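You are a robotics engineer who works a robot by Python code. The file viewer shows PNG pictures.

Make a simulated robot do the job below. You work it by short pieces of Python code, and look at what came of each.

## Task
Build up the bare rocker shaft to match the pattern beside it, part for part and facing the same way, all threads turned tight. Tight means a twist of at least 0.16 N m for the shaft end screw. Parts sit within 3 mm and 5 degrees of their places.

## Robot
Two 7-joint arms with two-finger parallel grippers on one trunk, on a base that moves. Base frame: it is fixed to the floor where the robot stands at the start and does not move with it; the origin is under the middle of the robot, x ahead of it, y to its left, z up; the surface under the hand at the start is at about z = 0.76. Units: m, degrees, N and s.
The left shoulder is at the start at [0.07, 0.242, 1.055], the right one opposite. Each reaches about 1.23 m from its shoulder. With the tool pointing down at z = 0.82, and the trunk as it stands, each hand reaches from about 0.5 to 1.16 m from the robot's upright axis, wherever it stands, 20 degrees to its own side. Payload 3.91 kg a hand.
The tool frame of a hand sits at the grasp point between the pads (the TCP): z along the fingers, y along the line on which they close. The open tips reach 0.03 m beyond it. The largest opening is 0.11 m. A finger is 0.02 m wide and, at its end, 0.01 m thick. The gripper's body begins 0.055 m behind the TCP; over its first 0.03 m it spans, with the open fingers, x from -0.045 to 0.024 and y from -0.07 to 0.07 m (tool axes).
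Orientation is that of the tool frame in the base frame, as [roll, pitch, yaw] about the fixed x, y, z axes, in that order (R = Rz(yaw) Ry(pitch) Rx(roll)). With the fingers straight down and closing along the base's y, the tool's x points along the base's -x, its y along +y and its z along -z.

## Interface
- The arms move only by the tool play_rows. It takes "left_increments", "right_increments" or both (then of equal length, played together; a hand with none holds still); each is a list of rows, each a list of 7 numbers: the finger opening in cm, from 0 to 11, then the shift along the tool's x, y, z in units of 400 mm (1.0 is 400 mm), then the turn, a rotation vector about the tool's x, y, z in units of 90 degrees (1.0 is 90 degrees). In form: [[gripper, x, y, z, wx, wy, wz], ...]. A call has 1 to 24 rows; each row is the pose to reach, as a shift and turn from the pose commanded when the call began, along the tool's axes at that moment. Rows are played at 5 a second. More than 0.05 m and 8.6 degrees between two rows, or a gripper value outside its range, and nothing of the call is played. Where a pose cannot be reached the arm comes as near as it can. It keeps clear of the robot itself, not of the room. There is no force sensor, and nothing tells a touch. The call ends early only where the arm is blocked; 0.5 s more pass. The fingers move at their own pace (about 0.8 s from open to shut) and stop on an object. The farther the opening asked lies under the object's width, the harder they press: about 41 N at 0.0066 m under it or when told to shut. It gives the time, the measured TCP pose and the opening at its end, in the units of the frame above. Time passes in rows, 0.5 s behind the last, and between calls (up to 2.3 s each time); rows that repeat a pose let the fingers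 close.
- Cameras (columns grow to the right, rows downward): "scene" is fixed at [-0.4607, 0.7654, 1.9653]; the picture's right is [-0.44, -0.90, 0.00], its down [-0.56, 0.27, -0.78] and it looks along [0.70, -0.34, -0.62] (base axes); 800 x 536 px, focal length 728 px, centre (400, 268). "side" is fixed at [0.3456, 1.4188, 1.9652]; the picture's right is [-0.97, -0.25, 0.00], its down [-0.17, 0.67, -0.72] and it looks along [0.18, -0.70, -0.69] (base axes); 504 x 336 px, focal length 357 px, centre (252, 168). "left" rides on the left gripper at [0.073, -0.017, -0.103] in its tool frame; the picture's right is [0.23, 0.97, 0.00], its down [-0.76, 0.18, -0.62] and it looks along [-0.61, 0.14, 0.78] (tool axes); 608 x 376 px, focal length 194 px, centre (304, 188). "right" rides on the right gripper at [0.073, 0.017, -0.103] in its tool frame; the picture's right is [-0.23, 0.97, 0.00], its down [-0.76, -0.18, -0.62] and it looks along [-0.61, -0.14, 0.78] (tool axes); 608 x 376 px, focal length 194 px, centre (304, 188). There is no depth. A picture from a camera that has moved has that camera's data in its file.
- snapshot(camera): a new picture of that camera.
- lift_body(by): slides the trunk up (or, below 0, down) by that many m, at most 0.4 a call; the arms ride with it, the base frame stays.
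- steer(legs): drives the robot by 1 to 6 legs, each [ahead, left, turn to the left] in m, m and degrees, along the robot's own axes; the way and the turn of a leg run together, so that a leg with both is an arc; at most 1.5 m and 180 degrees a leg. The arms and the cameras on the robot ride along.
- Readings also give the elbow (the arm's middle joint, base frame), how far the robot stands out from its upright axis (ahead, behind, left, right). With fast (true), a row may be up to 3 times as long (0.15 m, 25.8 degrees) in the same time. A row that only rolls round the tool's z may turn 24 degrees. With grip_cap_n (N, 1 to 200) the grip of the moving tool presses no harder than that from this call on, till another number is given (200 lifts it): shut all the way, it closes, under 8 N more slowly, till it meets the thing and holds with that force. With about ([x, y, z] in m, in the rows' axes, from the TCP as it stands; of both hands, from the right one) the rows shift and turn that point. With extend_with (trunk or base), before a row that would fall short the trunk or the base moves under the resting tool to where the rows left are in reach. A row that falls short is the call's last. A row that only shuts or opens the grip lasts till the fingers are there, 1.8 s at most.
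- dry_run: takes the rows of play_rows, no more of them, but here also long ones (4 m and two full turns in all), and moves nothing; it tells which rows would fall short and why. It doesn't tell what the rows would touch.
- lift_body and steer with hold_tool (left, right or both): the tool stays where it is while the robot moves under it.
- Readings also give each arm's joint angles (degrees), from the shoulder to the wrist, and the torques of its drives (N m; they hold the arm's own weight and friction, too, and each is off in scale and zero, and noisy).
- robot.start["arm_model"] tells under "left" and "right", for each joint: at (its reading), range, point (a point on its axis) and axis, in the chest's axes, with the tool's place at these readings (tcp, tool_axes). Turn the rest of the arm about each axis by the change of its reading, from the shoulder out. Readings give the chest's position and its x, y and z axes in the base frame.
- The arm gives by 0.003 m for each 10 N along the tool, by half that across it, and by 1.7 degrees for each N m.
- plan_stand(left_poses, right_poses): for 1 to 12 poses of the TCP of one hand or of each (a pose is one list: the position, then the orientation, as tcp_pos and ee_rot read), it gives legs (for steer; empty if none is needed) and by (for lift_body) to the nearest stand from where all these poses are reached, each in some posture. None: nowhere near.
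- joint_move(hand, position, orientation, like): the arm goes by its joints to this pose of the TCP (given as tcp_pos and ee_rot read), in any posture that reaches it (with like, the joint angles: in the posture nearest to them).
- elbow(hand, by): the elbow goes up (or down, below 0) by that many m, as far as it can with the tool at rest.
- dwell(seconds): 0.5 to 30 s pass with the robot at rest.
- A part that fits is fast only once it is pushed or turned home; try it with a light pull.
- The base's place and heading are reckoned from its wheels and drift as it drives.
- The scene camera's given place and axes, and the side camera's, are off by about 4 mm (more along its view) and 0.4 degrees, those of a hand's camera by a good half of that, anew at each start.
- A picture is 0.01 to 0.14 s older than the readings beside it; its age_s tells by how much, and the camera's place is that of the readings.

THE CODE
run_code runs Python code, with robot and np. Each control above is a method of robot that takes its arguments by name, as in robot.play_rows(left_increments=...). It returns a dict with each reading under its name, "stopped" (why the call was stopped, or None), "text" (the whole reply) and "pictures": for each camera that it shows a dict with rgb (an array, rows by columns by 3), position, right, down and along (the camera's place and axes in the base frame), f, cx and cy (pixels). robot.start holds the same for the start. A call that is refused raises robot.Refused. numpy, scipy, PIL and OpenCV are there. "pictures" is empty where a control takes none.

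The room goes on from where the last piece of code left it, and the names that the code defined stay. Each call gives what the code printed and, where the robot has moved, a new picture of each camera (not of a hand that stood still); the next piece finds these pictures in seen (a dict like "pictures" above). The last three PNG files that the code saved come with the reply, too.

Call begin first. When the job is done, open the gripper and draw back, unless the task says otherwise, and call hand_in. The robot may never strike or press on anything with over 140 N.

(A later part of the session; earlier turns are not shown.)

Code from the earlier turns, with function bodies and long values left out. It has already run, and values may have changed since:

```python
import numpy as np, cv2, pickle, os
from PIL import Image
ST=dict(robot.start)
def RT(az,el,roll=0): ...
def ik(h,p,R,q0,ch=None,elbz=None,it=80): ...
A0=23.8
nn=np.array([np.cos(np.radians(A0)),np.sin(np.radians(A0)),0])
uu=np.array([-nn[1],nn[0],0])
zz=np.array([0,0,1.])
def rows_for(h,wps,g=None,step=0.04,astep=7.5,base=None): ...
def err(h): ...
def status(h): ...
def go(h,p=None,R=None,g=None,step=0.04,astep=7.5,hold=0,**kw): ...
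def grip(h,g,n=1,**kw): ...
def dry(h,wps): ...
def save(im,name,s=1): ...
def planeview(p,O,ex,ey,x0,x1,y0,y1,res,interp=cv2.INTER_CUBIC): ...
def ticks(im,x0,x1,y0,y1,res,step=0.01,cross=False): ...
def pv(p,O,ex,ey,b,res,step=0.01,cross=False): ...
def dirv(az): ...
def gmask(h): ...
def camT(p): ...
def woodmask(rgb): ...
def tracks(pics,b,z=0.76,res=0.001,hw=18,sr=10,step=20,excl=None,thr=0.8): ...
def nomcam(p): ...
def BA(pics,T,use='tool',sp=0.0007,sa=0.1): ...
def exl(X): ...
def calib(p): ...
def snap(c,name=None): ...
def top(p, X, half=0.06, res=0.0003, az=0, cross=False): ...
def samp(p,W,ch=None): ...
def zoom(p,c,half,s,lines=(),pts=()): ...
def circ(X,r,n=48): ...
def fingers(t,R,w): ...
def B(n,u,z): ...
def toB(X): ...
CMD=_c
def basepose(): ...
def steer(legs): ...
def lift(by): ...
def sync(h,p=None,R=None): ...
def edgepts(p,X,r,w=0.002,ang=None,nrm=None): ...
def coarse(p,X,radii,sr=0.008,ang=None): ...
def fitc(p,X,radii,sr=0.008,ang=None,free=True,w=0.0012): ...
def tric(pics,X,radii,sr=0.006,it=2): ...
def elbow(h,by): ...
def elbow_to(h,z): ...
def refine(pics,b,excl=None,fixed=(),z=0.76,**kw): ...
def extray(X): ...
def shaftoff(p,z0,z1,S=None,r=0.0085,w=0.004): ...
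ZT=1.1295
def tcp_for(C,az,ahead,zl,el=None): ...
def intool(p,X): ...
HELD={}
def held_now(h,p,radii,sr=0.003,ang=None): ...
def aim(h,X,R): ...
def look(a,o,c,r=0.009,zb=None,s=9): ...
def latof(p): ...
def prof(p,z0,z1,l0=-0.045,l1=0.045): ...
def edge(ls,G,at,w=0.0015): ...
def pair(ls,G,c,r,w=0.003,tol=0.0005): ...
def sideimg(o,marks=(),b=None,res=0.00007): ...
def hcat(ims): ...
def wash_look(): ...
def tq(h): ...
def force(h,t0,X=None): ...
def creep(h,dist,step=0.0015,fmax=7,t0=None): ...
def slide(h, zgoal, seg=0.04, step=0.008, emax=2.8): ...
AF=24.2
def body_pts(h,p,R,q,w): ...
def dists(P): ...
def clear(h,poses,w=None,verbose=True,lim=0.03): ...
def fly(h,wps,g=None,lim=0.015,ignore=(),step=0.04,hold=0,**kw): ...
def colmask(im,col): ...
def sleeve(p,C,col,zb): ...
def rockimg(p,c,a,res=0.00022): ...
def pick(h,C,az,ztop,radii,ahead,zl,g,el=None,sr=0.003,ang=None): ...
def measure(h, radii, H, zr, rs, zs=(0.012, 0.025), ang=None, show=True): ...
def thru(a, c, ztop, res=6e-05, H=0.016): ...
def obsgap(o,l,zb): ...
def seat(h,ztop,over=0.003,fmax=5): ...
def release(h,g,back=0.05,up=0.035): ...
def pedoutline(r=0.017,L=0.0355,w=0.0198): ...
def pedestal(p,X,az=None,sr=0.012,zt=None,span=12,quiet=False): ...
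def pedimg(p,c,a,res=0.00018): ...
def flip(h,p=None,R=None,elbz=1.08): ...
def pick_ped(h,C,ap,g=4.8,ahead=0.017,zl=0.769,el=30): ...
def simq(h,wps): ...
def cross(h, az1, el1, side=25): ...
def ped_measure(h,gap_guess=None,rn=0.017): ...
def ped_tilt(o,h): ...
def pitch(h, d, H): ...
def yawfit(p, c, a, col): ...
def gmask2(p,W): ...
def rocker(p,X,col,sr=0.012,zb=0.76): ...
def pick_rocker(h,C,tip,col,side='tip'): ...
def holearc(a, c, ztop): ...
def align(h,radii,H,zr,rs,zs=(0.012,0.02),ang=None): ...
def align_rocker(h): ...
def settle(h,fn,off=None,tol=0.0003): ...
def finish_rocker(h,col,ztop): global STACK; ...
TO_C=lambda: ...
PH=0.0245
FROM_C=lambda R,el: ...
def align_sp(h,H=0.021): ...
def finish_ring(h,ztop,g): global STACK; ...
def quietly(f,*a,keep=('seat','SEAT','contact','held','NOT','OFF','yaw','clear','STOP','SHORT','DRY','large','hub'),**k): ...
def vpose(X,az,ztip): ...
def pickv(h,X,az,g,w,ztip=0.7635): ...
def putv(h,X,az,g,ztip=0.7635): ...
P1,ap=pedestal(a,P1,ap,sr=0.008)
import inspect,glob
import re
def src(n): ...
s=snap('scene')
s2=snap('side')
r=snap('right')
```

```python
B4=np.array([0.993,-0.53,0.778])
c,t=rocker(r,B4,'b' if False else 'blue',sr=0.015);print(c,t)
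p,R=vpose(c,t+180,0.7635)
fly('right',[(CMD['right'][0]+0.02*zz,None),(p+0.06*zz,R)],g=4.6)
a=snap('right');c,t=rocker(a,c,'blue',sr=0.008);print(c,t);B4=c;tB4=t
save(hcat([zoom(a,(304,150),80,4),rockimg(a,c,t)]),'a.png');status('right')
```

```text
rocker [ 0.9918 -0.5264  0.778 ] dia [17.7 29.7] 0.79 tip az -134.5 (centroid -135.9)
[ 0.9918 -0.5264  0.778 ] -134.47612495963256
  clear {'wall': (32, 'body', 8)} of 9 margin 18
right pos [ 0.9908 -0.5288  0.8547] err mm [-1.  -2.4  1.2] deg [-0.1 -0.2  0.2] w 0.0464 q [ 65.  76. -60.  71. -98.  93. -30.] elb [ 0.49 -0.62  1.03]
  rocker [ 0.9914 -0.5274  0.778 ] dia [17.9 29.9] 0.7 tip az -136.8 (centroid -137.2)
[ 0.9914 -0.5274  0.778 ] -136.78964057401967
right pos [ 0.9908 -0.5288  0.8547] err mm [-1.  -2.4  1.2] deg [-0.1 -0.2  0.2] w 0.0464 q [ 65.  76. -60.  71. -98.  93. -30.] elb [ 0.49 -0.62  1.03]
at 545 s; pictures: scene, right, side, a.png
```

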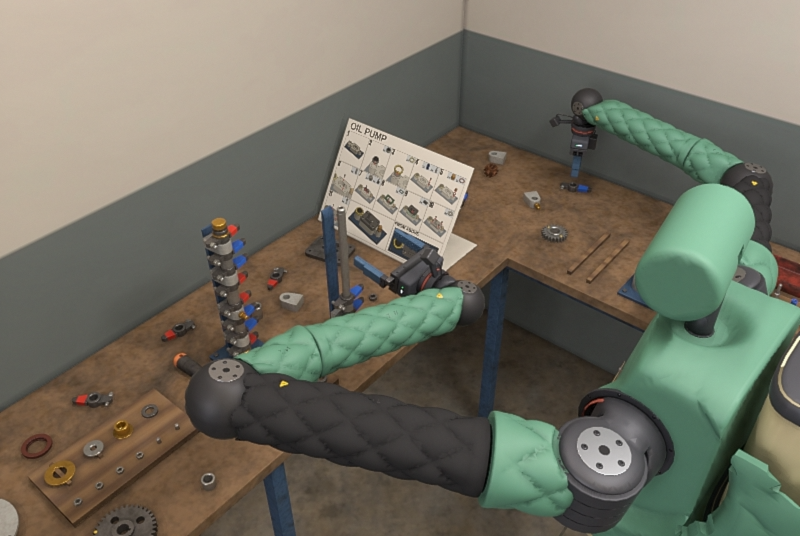

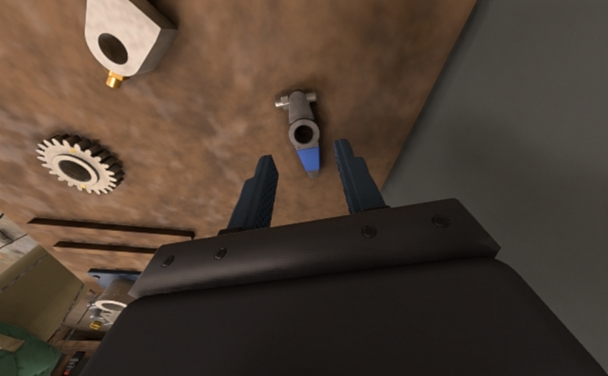

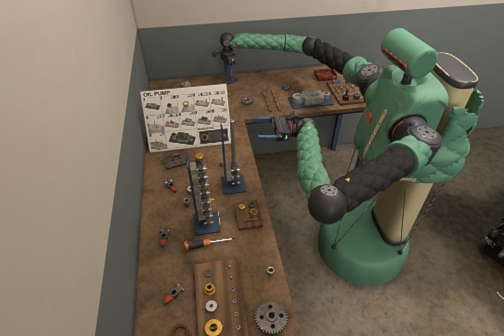

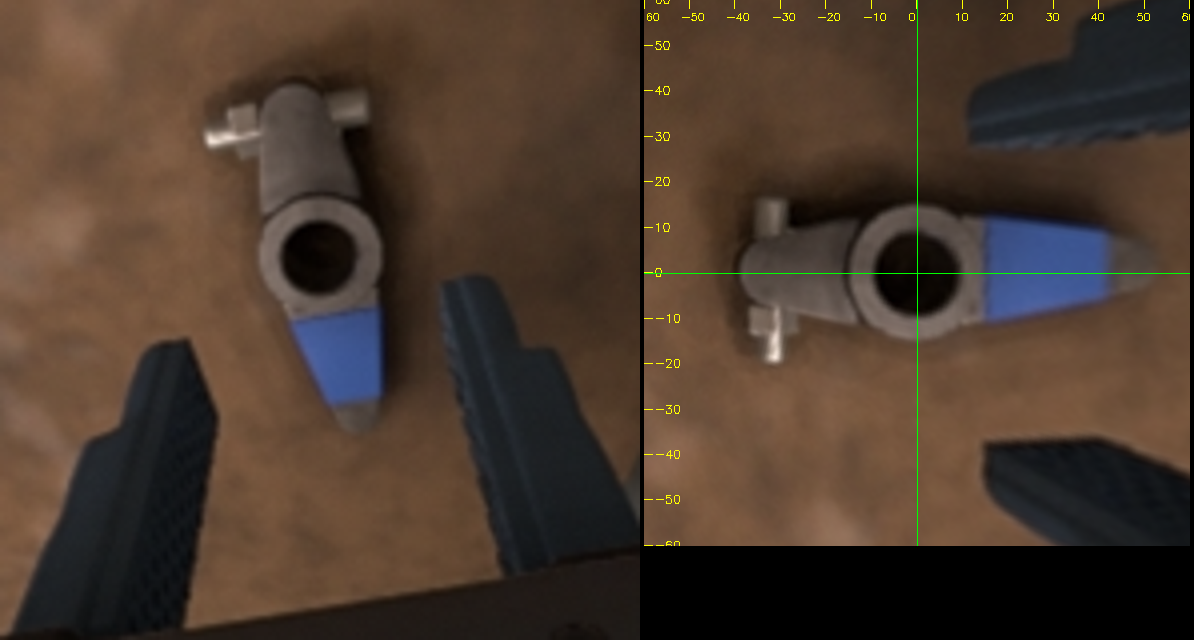

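```python
B4n=np.array([0.985,-0.505,0.778])
for az in(-10,0,10):
    p,R=tcp_for(B4n,az,0.004,0.7625,34)
    q,e,el=ik('right',p,R,np.array(ST['right_joint angles']),elbz=1.05);print(az,np.round(q),e,el)
pickv('right',B4,tB4+180,4.4,0.0294)
p,R=vpose(B4n,0,0.7635)
fly('right',[(p+0.04*zz,R)])
putv('right',B4n,0,4.4)
a=snap('right');B4,tB4=rocker(a,B4n,'blue',sr=0.008);print(B4,tB4)
save(hcat([np.array(Image.open('a.png')),rockimg(a,B4,tB4)]),'a.png');status('right')
```

```text
-10 [  33.   89.  -52.   99. -153.   41.   78.] 1.9912387069356504e-09 [ 0.3937 -0.6961  1.05  ]
0 [ 125.   91. -143.   98. -147.   30.   66.] 2.0008212005723628e-08 [ 0.3805 -0.7024  1.0527]
10 [ 115.   92. -134.   95. -131.   21.   45.] 1.072734888646e-11 [ 0.3712 -0.7064  1.05  ]
  widths 0.0297 0.0293
  clear {'wall': (34, 'body', 0), 'bench': (43, 'finger', 0)} of 6 margin 23
right pos [ 0.9858 -0.5053  0.8328] err mm [ 0.8 -0.3 -0.7] deg [-0.2  0.2 -0.1] w 0.0293 q [ 64.  75. -60.  74. -98.  92.  18.] elb [ 0.49 -0.62  1.02]
  down at -2.0
Traceback (most recent call last):
  File "code95", line 9, in <module>
    a=snap('right');B4,tB4=rocker(a,B4n,'blue',sr=0.008);print(B4,tB4)
                           ~~~~~~^^^^^^^^^^^^^^^^^^^^^^^
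ValueError: max() iterable argument is empty
at 561 s; pictures: scene, right, side, a.png
```

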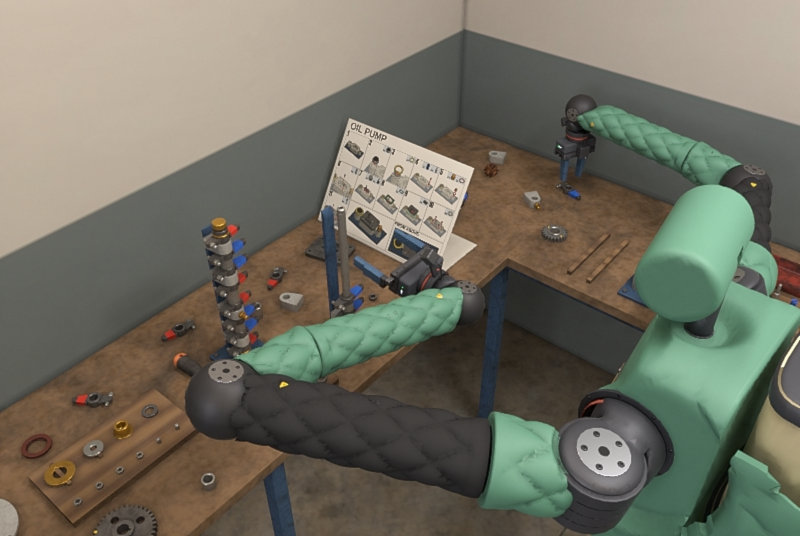

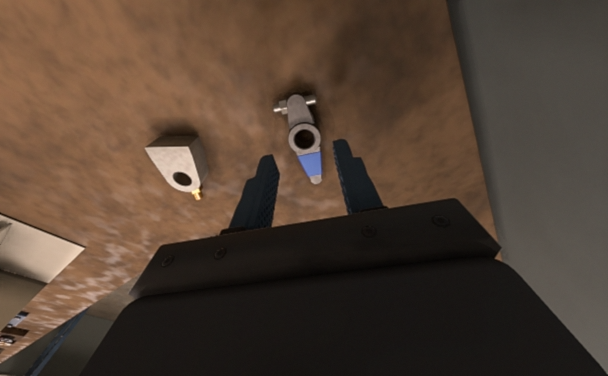

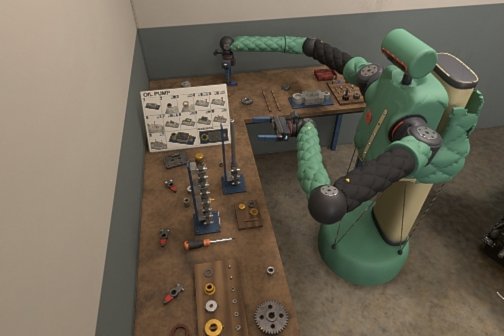

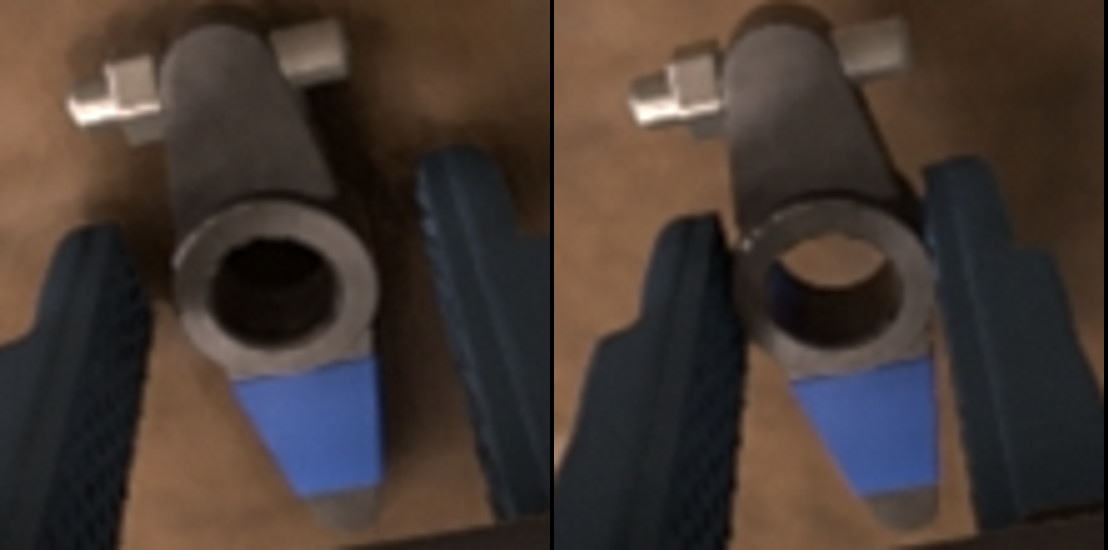

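```python
B4=B4n.copy();tB4=180
c,aa=pedestal(snap('right'),P1,ap,sr=0.006);print(c,aa)
fly('right',[(CMD['right'][0]+0.08*zz,None),(B(-0.03,-0.70,1.06),RT(10,40))])
status('right')
flip('right',B(-0.03,-0.70,1.06),RT(10,40));status('right')
```

```text
pedestal [ 0.9756 -0.3762  0.7845] dia [16.8] 0.63 foot az -12.2 score 42
[ 0.9756 -0.3762  0.7845] -12.25
  clear {'wall': (53, 'cam', 0)} of 9 margin 15
right pos [ 0.9581 -0.3191  1.0596] err mm [-0.4  0.5 -0.4] deg [ 0.1  0.  -0. ] w 0.0443 q [  66.   83.  -51.  107. -118.   64.   38.] elb [ 0.44 -0.66  1.06]
right pos [ 0.9581 -0.3191  1.0596] err mm [-0.4  0.5 -0.4] deg [ 0.1  0.  -0. ] w 0.0443 q [  66.   83.  -51.  107. -118.   64.   38.] elb [ 0.44 -0.66  1.06]
  like [  92.   83.  -80.  107.   63.  -61. -140.] 0.0
right pos [ 0.9595 -0.3202  1.0601] err mm [ 1.  -0.6  0.1] deg [-0.   0.2 -0.1] w 0.0443 q [  88.   84.  -76.  107.   63.  -62. -140.] elb [ 0.44 -0.66  1.08]
right pos [ 0.9595 -0.3202  1.0601] err mm [ 1.  -0.6  0.1] deg [-0.   0.2 -0.1] w 0.0443 q [  88.   84.  -76.  107.   63.  -62. -140.] elb [ 0.44 -0.66  1.08]
at 570 s; pictures: scene, right, side
```

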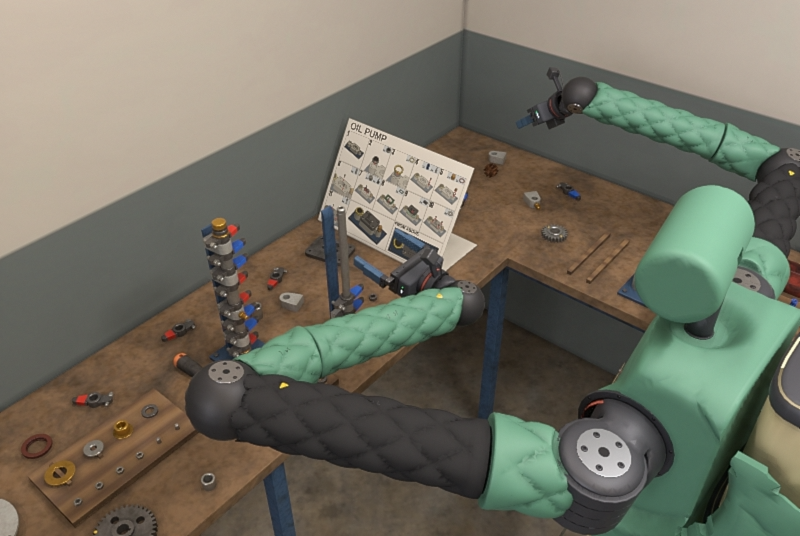

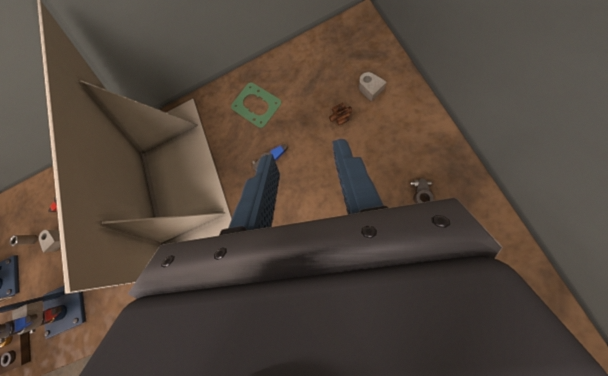

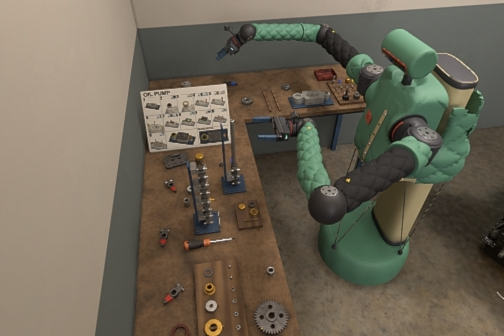

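```python
code='''
def pick_ped(h,C,ap,g=5.0,ahead=0.034,zl=0.767,el=24):
    p,R=tcp_for(C,ap,ahead,zl,el)
    go(h,p+0.03*zz-0.03*dirv(ap),R,g=g,step=0.02,quiet=True);go(h,p+0.008*zz-0.03*dirv(ap),R,step=0.01,quiet=True);a=snap(h);c,aa=pedestal(a,C,ap,sr=0.004)
    if np.linalg.norm(c[:2]-C[:2])>0.0035 or abs(aa-ap)>3: raise RuntimeError('not where expected')
    C=(c+C)/2;ap=(ap+aa)/2;p,R=tcp_for(C,ap,ahead,zl,el)
    go(h,p,R,step=0.006,hold=1,quiet=True);a=snap(h)
    grip(h,3.6,4,grip_cap_n=6,quiet=True);w0=ST[h+'_grip_width']
    if w0<0.0385: raise RuntimeError('grip %.4f'%w0)
    grip(h,3.2,2,grip_cap_n=18,quiet=True);w1=ST[h+'_grip_width']
    grip(h,2.8,2,grip_cap_n=200,quiet=True);b=snap(h);print('  widths',w0,w1,ST[h+'_grip_width'])
    zt=(a['t'][2]+b['t'][2])/2
    c,ab=pedestal(b,C,ap,sr=0.004,zt=0.7845+b['t'][2]-zt);HELD[h]=intool(b,c)
    go(h,CMD[h][0]+0.03*zz,step=0.01,quiet=True);d=snap(h);X=d['t']+d['R']@HELD[h]
    c,ad=pedestal(d,X,ap,sr=0.003,zt=X[2]);print('  in hand',HELD[h],intool(d,c),'w',ST[h+'_grip_width'])
    HELD[h]=intool(d,c);z=d['R'][:,2];dy=(ad-np.degrees(np.arctan2(z[1],z[0]))+180)%360-180;print('  yaw in hand',round(dy,2))
    save(hcat([zoom(b,(304,172),45,6),pedimg(d,c,ad)]),'a.png')
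    return dy
'''
open('lib26.py','w').write(code);exec(code)
p,R=tcp_for(P1,ap,0.034,0.767,24)
fly('right',[(p+0.06*zz-0.04*dirv(ap),RT(ap,30))],g=5.0)
clear('right',[(p,R)])
a=snap('right');P1,ap=pedestal(a,P1,ap,sr=0.005)
dy=pick_ped('right',P1,ap);status('right')
```

```text
clear {} of 6 margin 33
right pos [ 0.9467 -0.3707  0.847 ] err mm [ 1.2 -1.5 -1.3] deg [-0.1 -0.1  0. ] w 0.0502 q [ 70.  85. -83. 111.  21. -58. -94.] elb [ 0.42 -0.67  1.06]
  clear {'bench': (10, 'finger', 0)} of 1 margin 41
  pedestal [ 0.9743 -0.375   0.7845] dia [17.4] 0.7 foot az -12.2 score 34
  pedestal [ 0.9738 -0.3747  0.7845] dia [18.1] 0.93 foot az -12.2 score 39
  widths 0.04 0.04 0.0395
  pedestal [ 0.9745 -0.375   0.7845] dia [17.9] 0.99 foot az -12.2 score 32
  pedestal [ 0.9735 -0.3747  0.8146] dia [18.] 0.99 foot az -12.2 score 26
  in hand [-0.0075  0.0001 -0.0087] [-0.0075  0.0001 -0.0088] w 0.0395
  yaw in hand 0.13
right pos [ 0.9843 -0.377   0.8175] err mm [-0.2  0.1 -0.8] deg [ 0.1  0.2 -0.2] w 0.0395 q [ 73.  82. -90. 105.  12. -55. -87.] elb [ 0.45 -0.66  1.04]
at 580 s; pictures: scene, right, side, a.png
```

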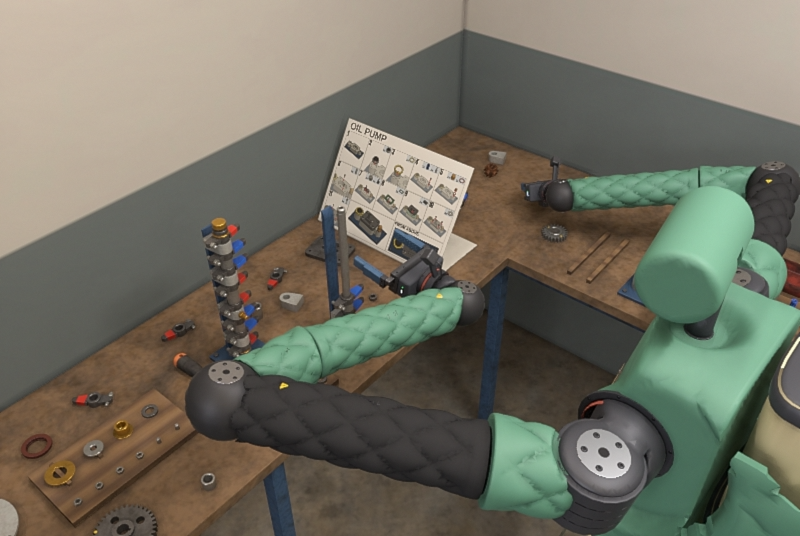

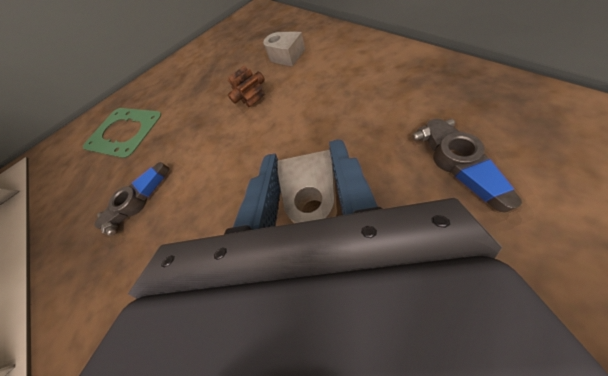

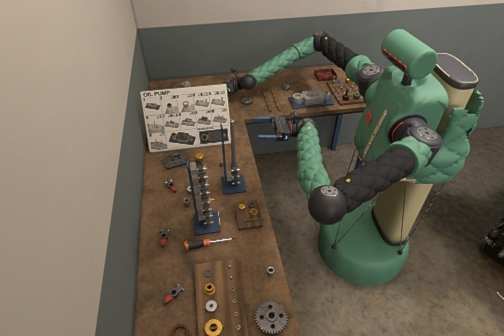

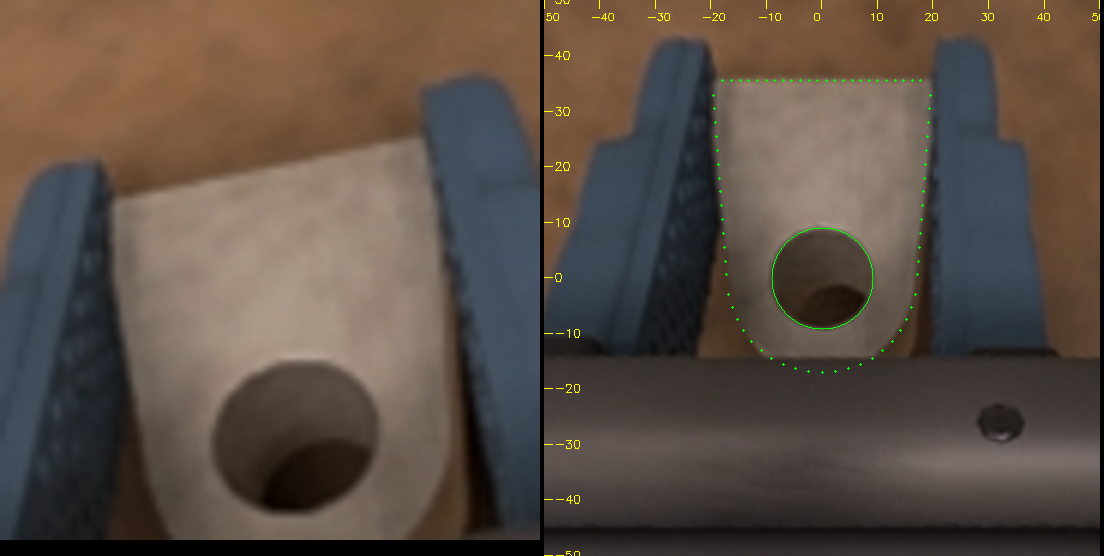

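```python
OBS_L=(B(-0.017,0.12,ZT-0.059),RT(A0-90,-8))
fly('left',[(B(-0.13,0.08,ZT-0.059),RT(A0-25,-8)),(B(-0.08,0.14,ZT-0.059),RT(A0-65,-8)),OBS_L],hold=1)
R=RT(AF-dy,24)
wps=[(CMD['right'][0]+0.1*zz,None),(np.array([0.8659,-0.3823,1.02]),RT(-12,24)),(np.array([0.80,-0.2187,1.14]),RT(0,24)),(np.array([0.72,-0.0632,1.19]),RT(10,24)),(B(-0.03,-0.14,1.2),R),(aim('right',B(0.001,0,ZT+PH+0.03),R)[0] if isinstance(aim('right',B(0,0,1.2),R),tuple) else aim('right',B(0.001,0,ZT+PH+0.03),R),R)]
print(wps[-1]);ps=rows_for('right',wps);clear('right',ps);print(dry('right',wps))
```

```text
clear {'pattern': (41, 'body', 13)} of 14 margin 1
left pos [0.6395 0.4349 1.0706] err mm [ 0.  -1.   0.1] deg [-0.1  0.1 -0.1] w 0.1098 q [ 111.   58. -120.  107. -147.  -48.   61.] elb [0.1  0.77 1.17]
(array([0.7145, 0.3379, 1.1873]), array([[ 0.3714,  0.4078,  0.8341],
       [ 0.1659, -0.9131,  0.3726],
       [ 0.9135,  0.    , -0.4067]]))
  clear {'shaft': (44, 'finger', 27)} of 29 margin 7
every row is in reach
{'stopped': None, 'text': 'every row is in reach', 'every row is in reach': '', 'pictures': {}}
at 585 s; pictures: scene, left, side
```

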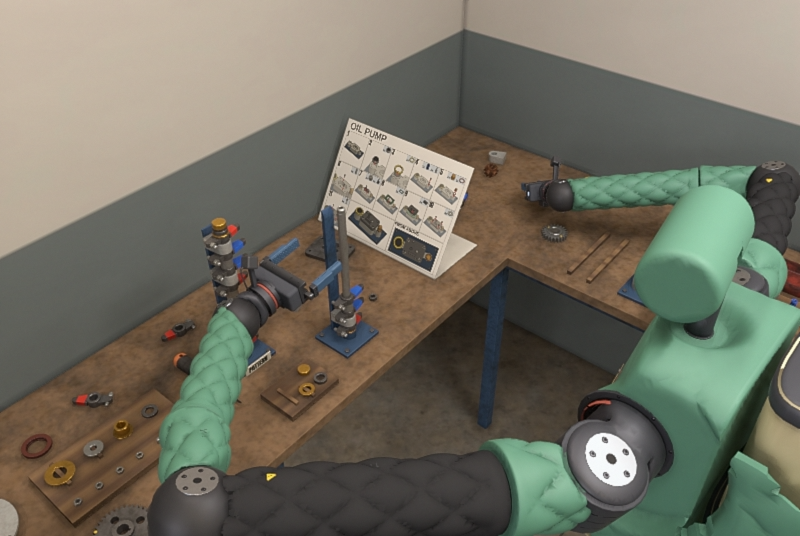

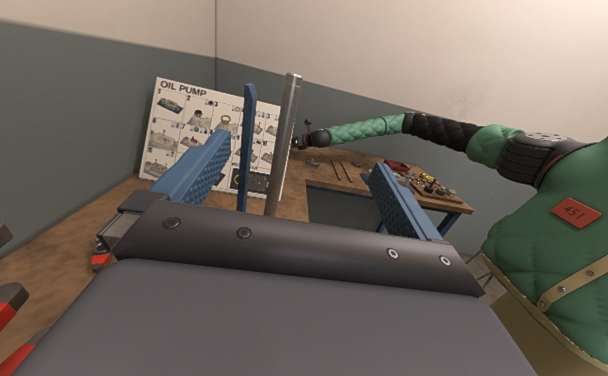

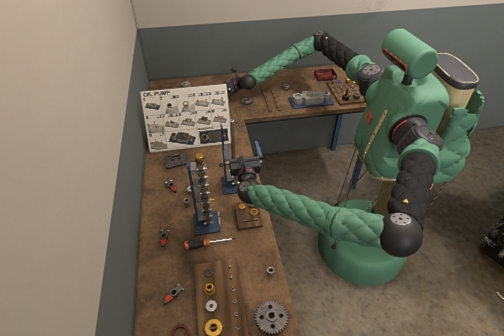

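```python
fly('right',wps)
go('right',*aim('right',B(0.001,0,ZT+PH+0.005),R),step=0.008,hold=1)
dn,a,o,c=ped_measure('right')
status('right')
ps=rows_for('right',[aim('right',B(0.001,0,0.916),R)]);clear('right',ps)
```

```text
clear {'shaft': (44, 'finger', 27)} of 29 margin 7
right pos [0.7157 0.3359 1.1867] err mm [ 1.2 -2.  -0.6] deg [ 0.2 -0.3 -0.1] w 0.0395 q [  97.   26.  -76.  114.   36.  -93. -103.] elb [ 0.69 -0.2   1.15]
Traceback (most recent call last):
  File "code99", line 2, in <module>
    go('right',*aim('right',B(0.001,0,ZT+PH+0.005),R),step=0.008,hold=1)
    ~~^^^^^^^^^^^^^^^^^^^^^^^^^^^^^^^^^^^^^^^^^^^^^^^^^^^^^^^^^^^^^^^^^^
ValueError: matmul: Input operand 1 does not have enough dimensions (has 0, gufunc core with signature (n?,k),(k,m?)->(n?,m?) requires 1)
at 592 s; pictures: scene, right, side
```

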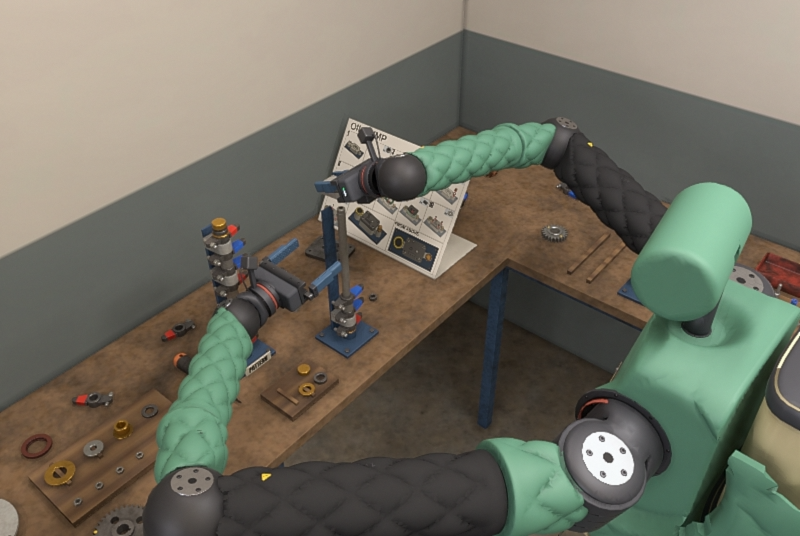

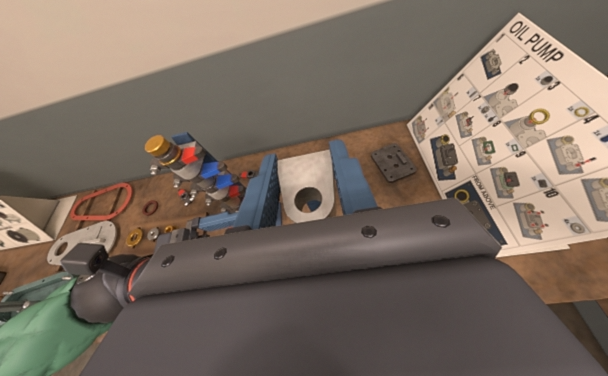

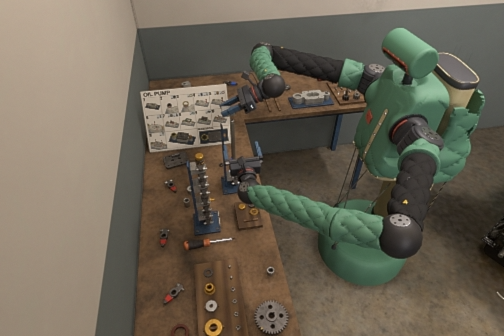

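```python
go('right',aim('right',B(0.001,0,ZT+PH+0.005),R),R,step=0.008,hold=1)
dn,a,o,c=ped_measure('right')
ps=rows_for('right',[(aim('right',B(0.001,0,0.916),R),R)]);clear('right',ps)
```

```text
right pos [0.7146 0.3389 1.1623] err mm [0.1 1.  0. ] deg [ 0.  -0.3 -0.3] w 0.0395 q [  95.   26.  -77.  114.   34.  -93. -102.] elb [ 0.69 -0.2   1.14]
  foot -42.24 (87) OFF n by foot 1.25
  yaw err -0.2 in hand [-0.0075  0.0002 -0.0089] obs shaft [-1.69 17.54 12.93] nose 14.27 (53) OFF n 1.25 gap 5.0
  clear {'shaft': (5, 'finger', 1), 'stack': (9, 'finger', 6), 'other': (16, 'body', 3)} of 7 margin 24
at 594 s; pictures: scene, right, side, a.png
```

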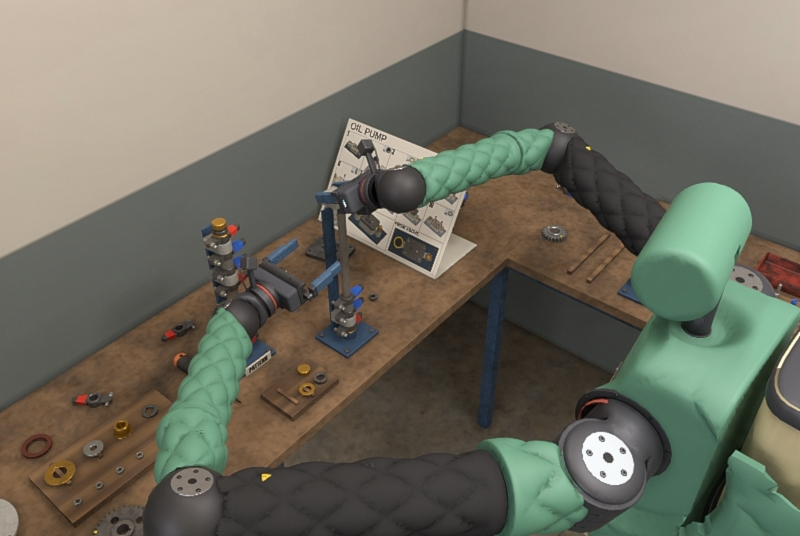

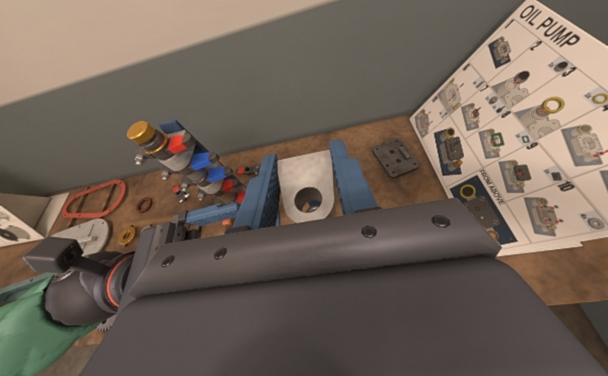

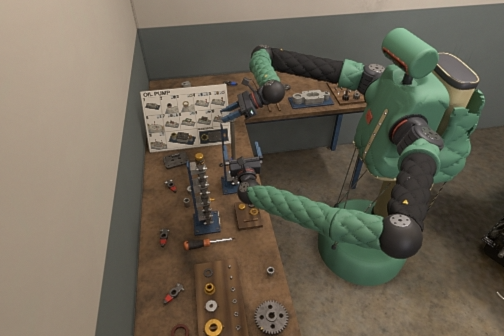

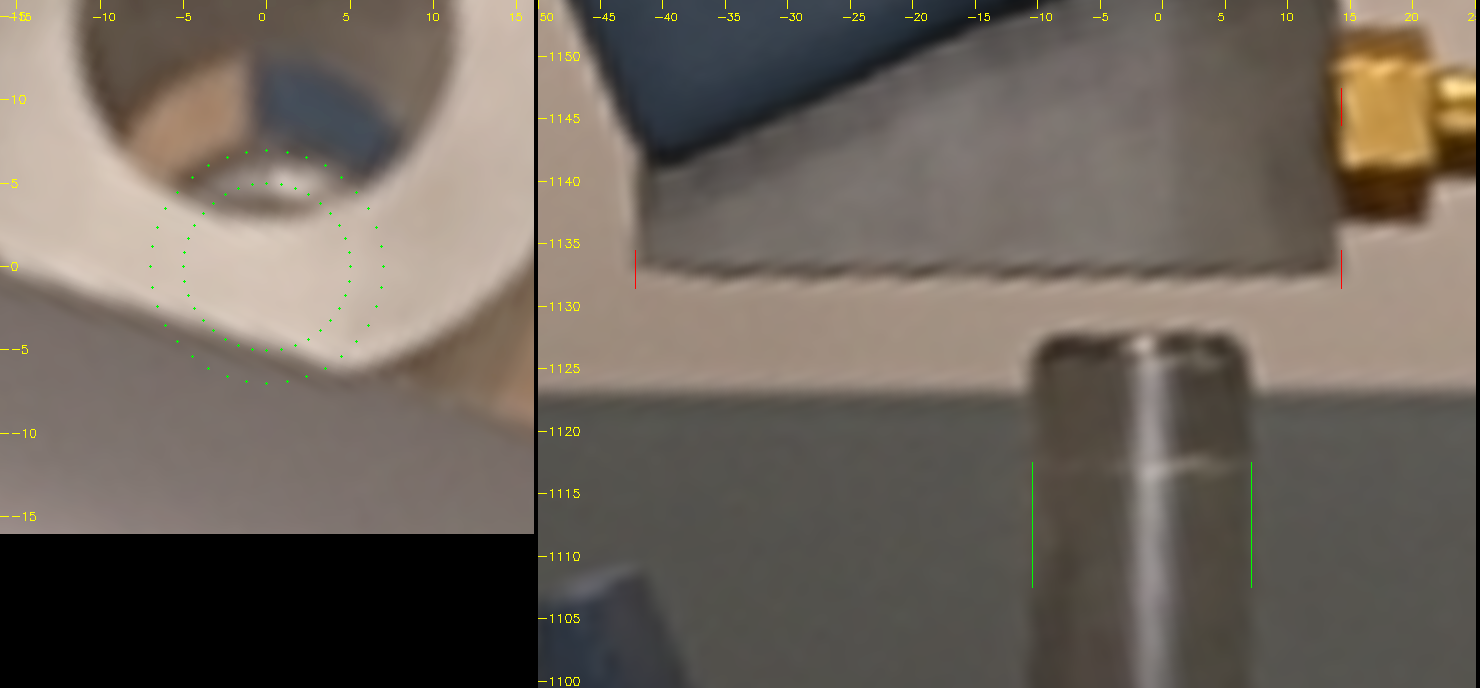

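```python
go('right',CMD['right'][0]-0.0011*nn-0.0035*zz,step=0.002,hold=1,quiet=True)
dn,a,o,c=ped_measure('right')
print(holearc(a,c,ZT))
```

```text
foot -39.93 (81) OFF n by foot -0.80
  yaw err -0.2 in hand [-0.0075  0.0002 -0.0088] obs shaft [-1.73 17.48 12.32] nose 16.27 (48) OFF n -0.80 gap 1.5
(np.float32(3.0593214), np.float64(0.0005000000000000013), np.float64(0.0010000000000000013))
at 595 s; pictures: scene, side, a.png
```

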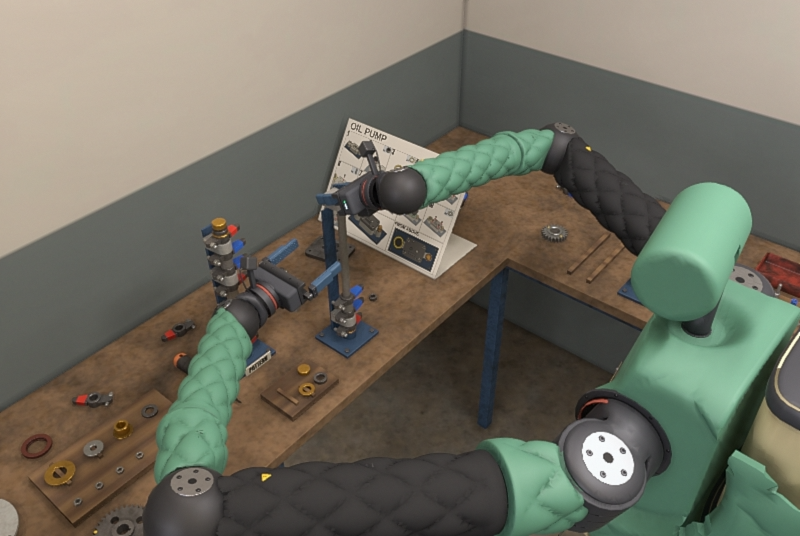

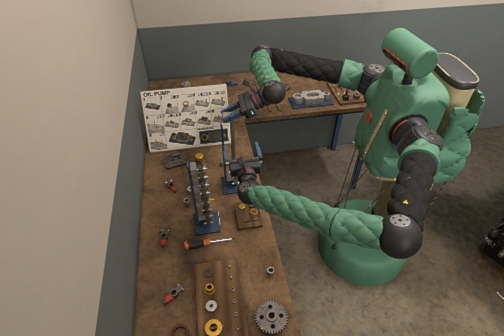

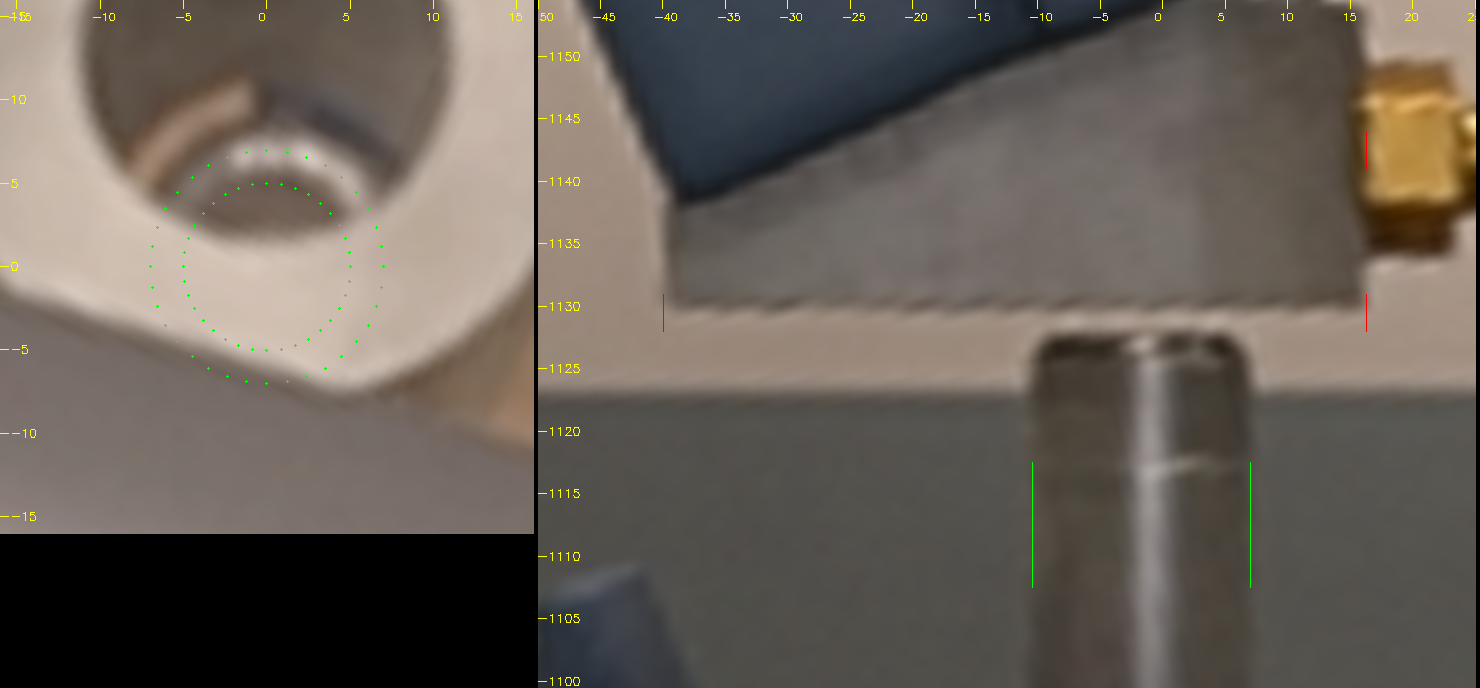

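```python
go('right',CMD['right'][0]+0.0007*nn-0.0002*uu,hold=1,quiet=True)
dn,a,o,c=ped_measure('right')
print(holearc(a,c,ZT))
```

```text
foot -39.97 (84) OFF n by foot -0.70
  yaw err -0.2 in hand [-0.0075  0.0002 -0.0089] obs shaft [-1.67 17.45 12.82] nose 16.22 (46) OFF n -0.70 gap 1.5
(np.float32(3.0050192), np.float64(0.0006000000000000011), np.float64(0.0010000000000000013))
at 595 s; pictures: scene, side, a.png
```

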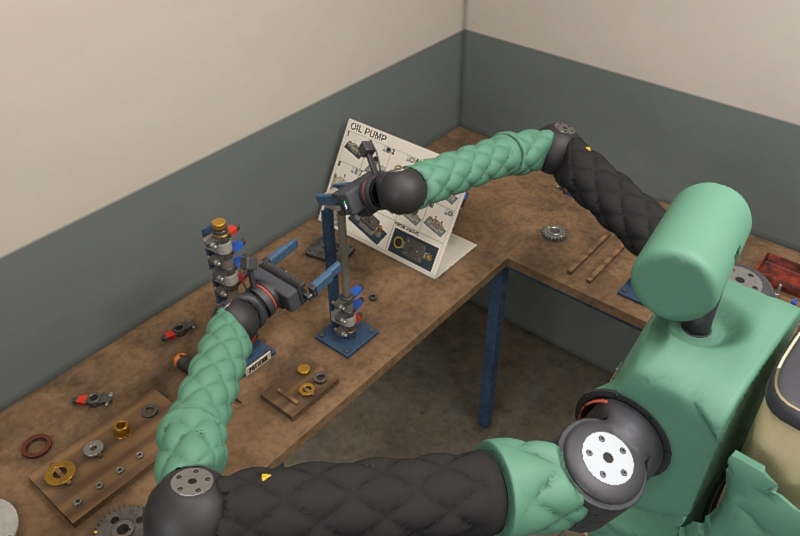

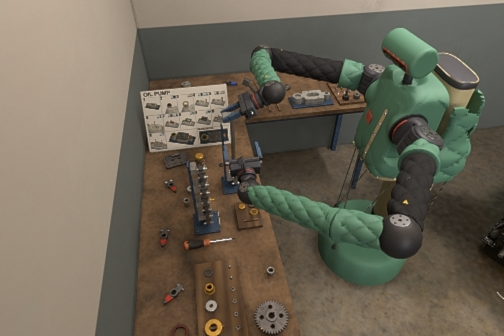

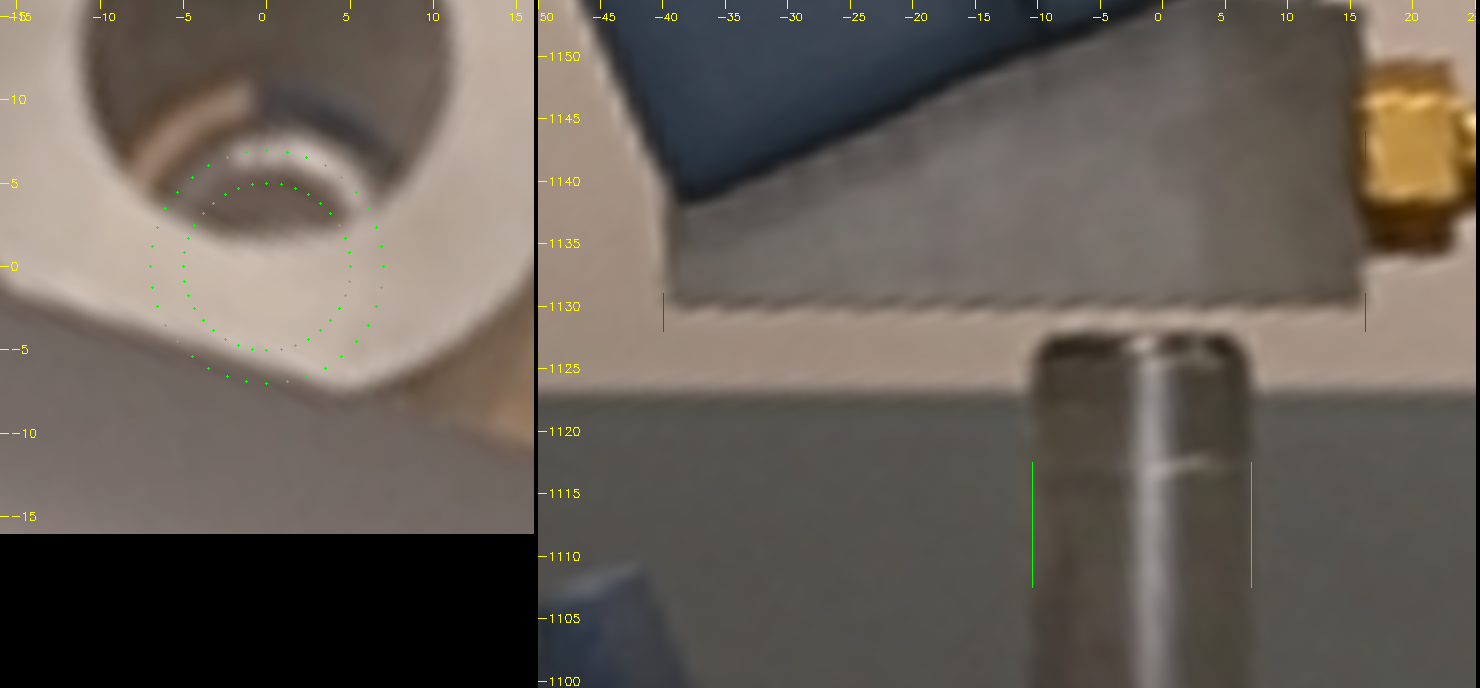

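```python
go('right',CMD['right'][0]+0.0004*nn-0.0002*uu-0.0008*zz,hold=2,quiet=True)
dn,a,o,c=ped_measure('right')
print(holearc(a,c,ZT));status('right')
```

```text
foot -40.99 (83) OFF n by foot 0.13
  yaw err -0.2 in hand [-0.0075  0.0002 -0.0089] obs shaft [-1.8  17.5  14.37] nose 15.36 (39) OFF n 0.13 gap 0.6
(np.float32(2.5306377), np.float64(0.0005000000000000013), np.float64(0.00010000000000000113))
right pos [0.714  0.3375 1.1578] err mm [-0.6 -0.1 -0.2] deg [ 0.  -0.2 -0.3] w 0.0395 q [  95.   26.  -77.  115.   34.  -93. -101.] elb [ 0.69 -0.2   1.14]
at 596 s; pictures: scene, side, a.png
```

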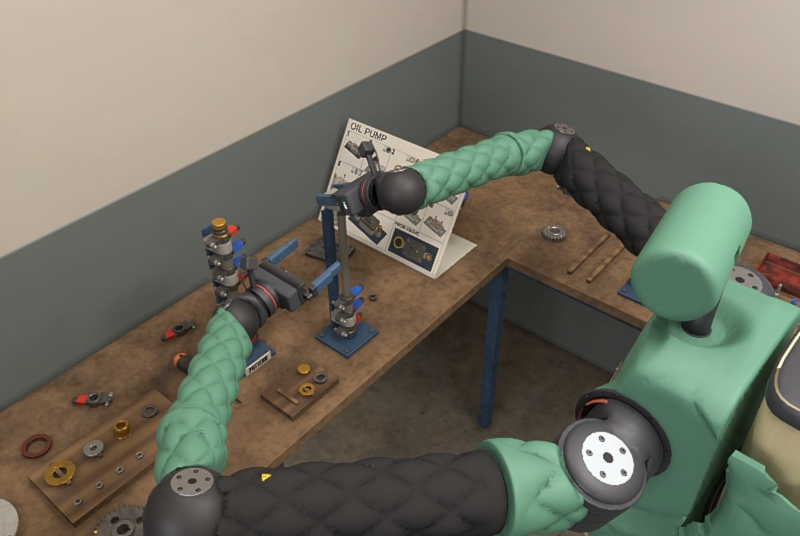

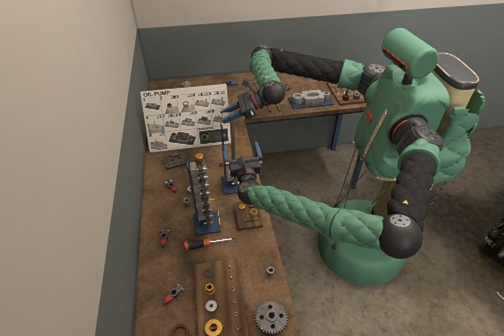

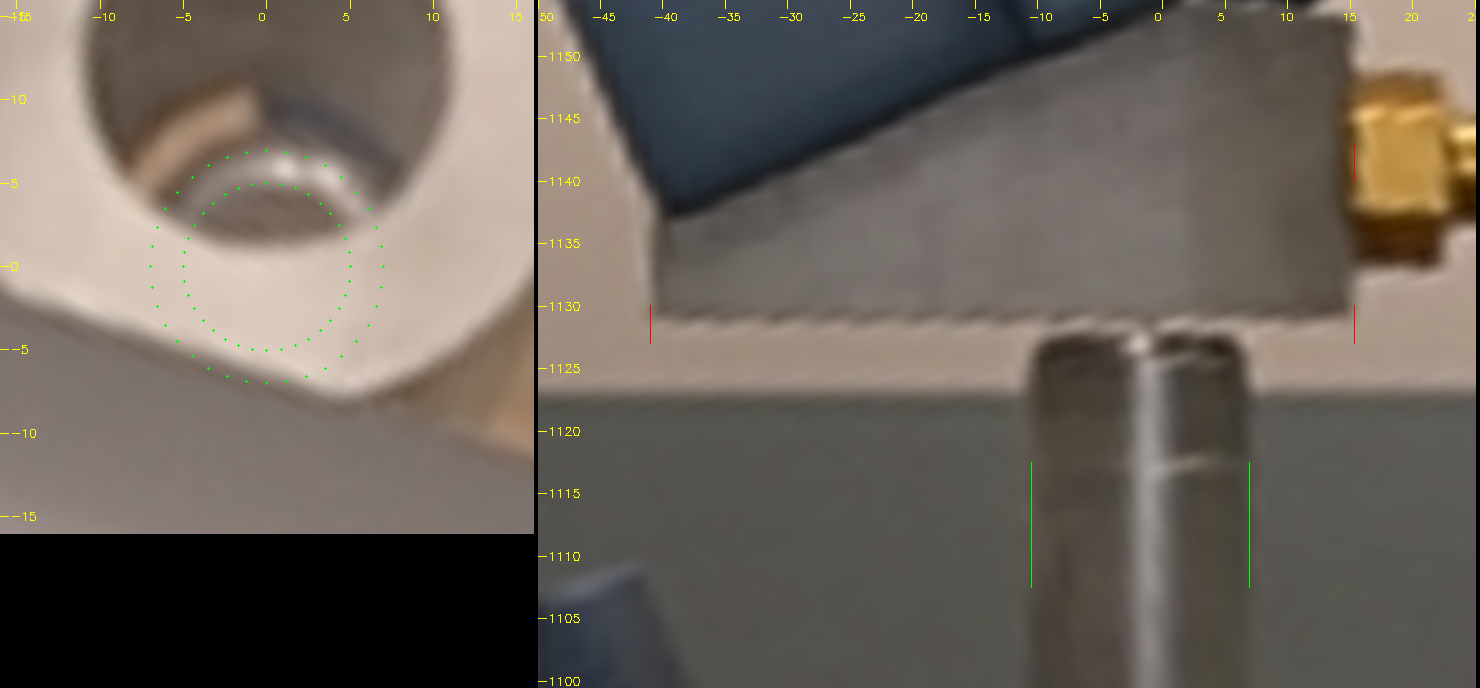

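```python
go('right',CMD['right'][0]-0.0002*uu,quiet=True)
ok=creep('right',0.014,step=0.001,fmax=4.5)
o=snap('left');save(sideimg(o,b=(-0.05,0.03,ZT-0.035,ZT+0.025),res=0.0001),'a.png');print(ok)
```

```text
z 1.1570 F n,u,z [-0.3 -0.8 -0. ] err [-1.4  0.3  0.2]
 z 1.1560 F n,u,z [-0.4 -0.9  0.7] err [-0.2  0.2  0.1]
 z 1.1550 F n,u,z [-1.1 -0.7  0.3] err [-0.1  1.   0.6]
 z 1.1540 F n,u,z [ 0.  -0.7  0.5] err [-0.4  0.1  0.3]
 z 1.1530 F n,u,z [-1.2 -0.8  0.4] err [ 0.1  0.3 -0.2]
 z 1.1520 F n,u,z [-0.5 -0.4  0.1] err [ 0.6  0.6 -0.7]
 z 1.1510 F n,u,z [ 0.5 -0.2  0.1] err [-0.8 -0.5  0.9]
 z 1.1500 F n,u,z [ 0.6 -0.5 -0.2] err [ 0.2 -0.5  1. ]
 z 1.1490 F n,u,z [-1.2 -0.3  0.6] err [-0.5 -0.9  0.6]
 z 1.1480 F n,u,z [0.7 0.3 0.1] err [-0.9  0.2  0.5]
 z 1.1470 F n,u,z [-0.4  0.2 -0.2] err [0.3 0.4 1. ]
 z 1.1460 F n,u,z [0.4 0.4 2.1] err [0.2 0.4 1.6]
 z 1.1450 F n,u,z [-1.9 -1.5  5.4] err [0.1 0.3 2.6]
contact
False
at 602 s; pictures: scene, right, side, a.png
```

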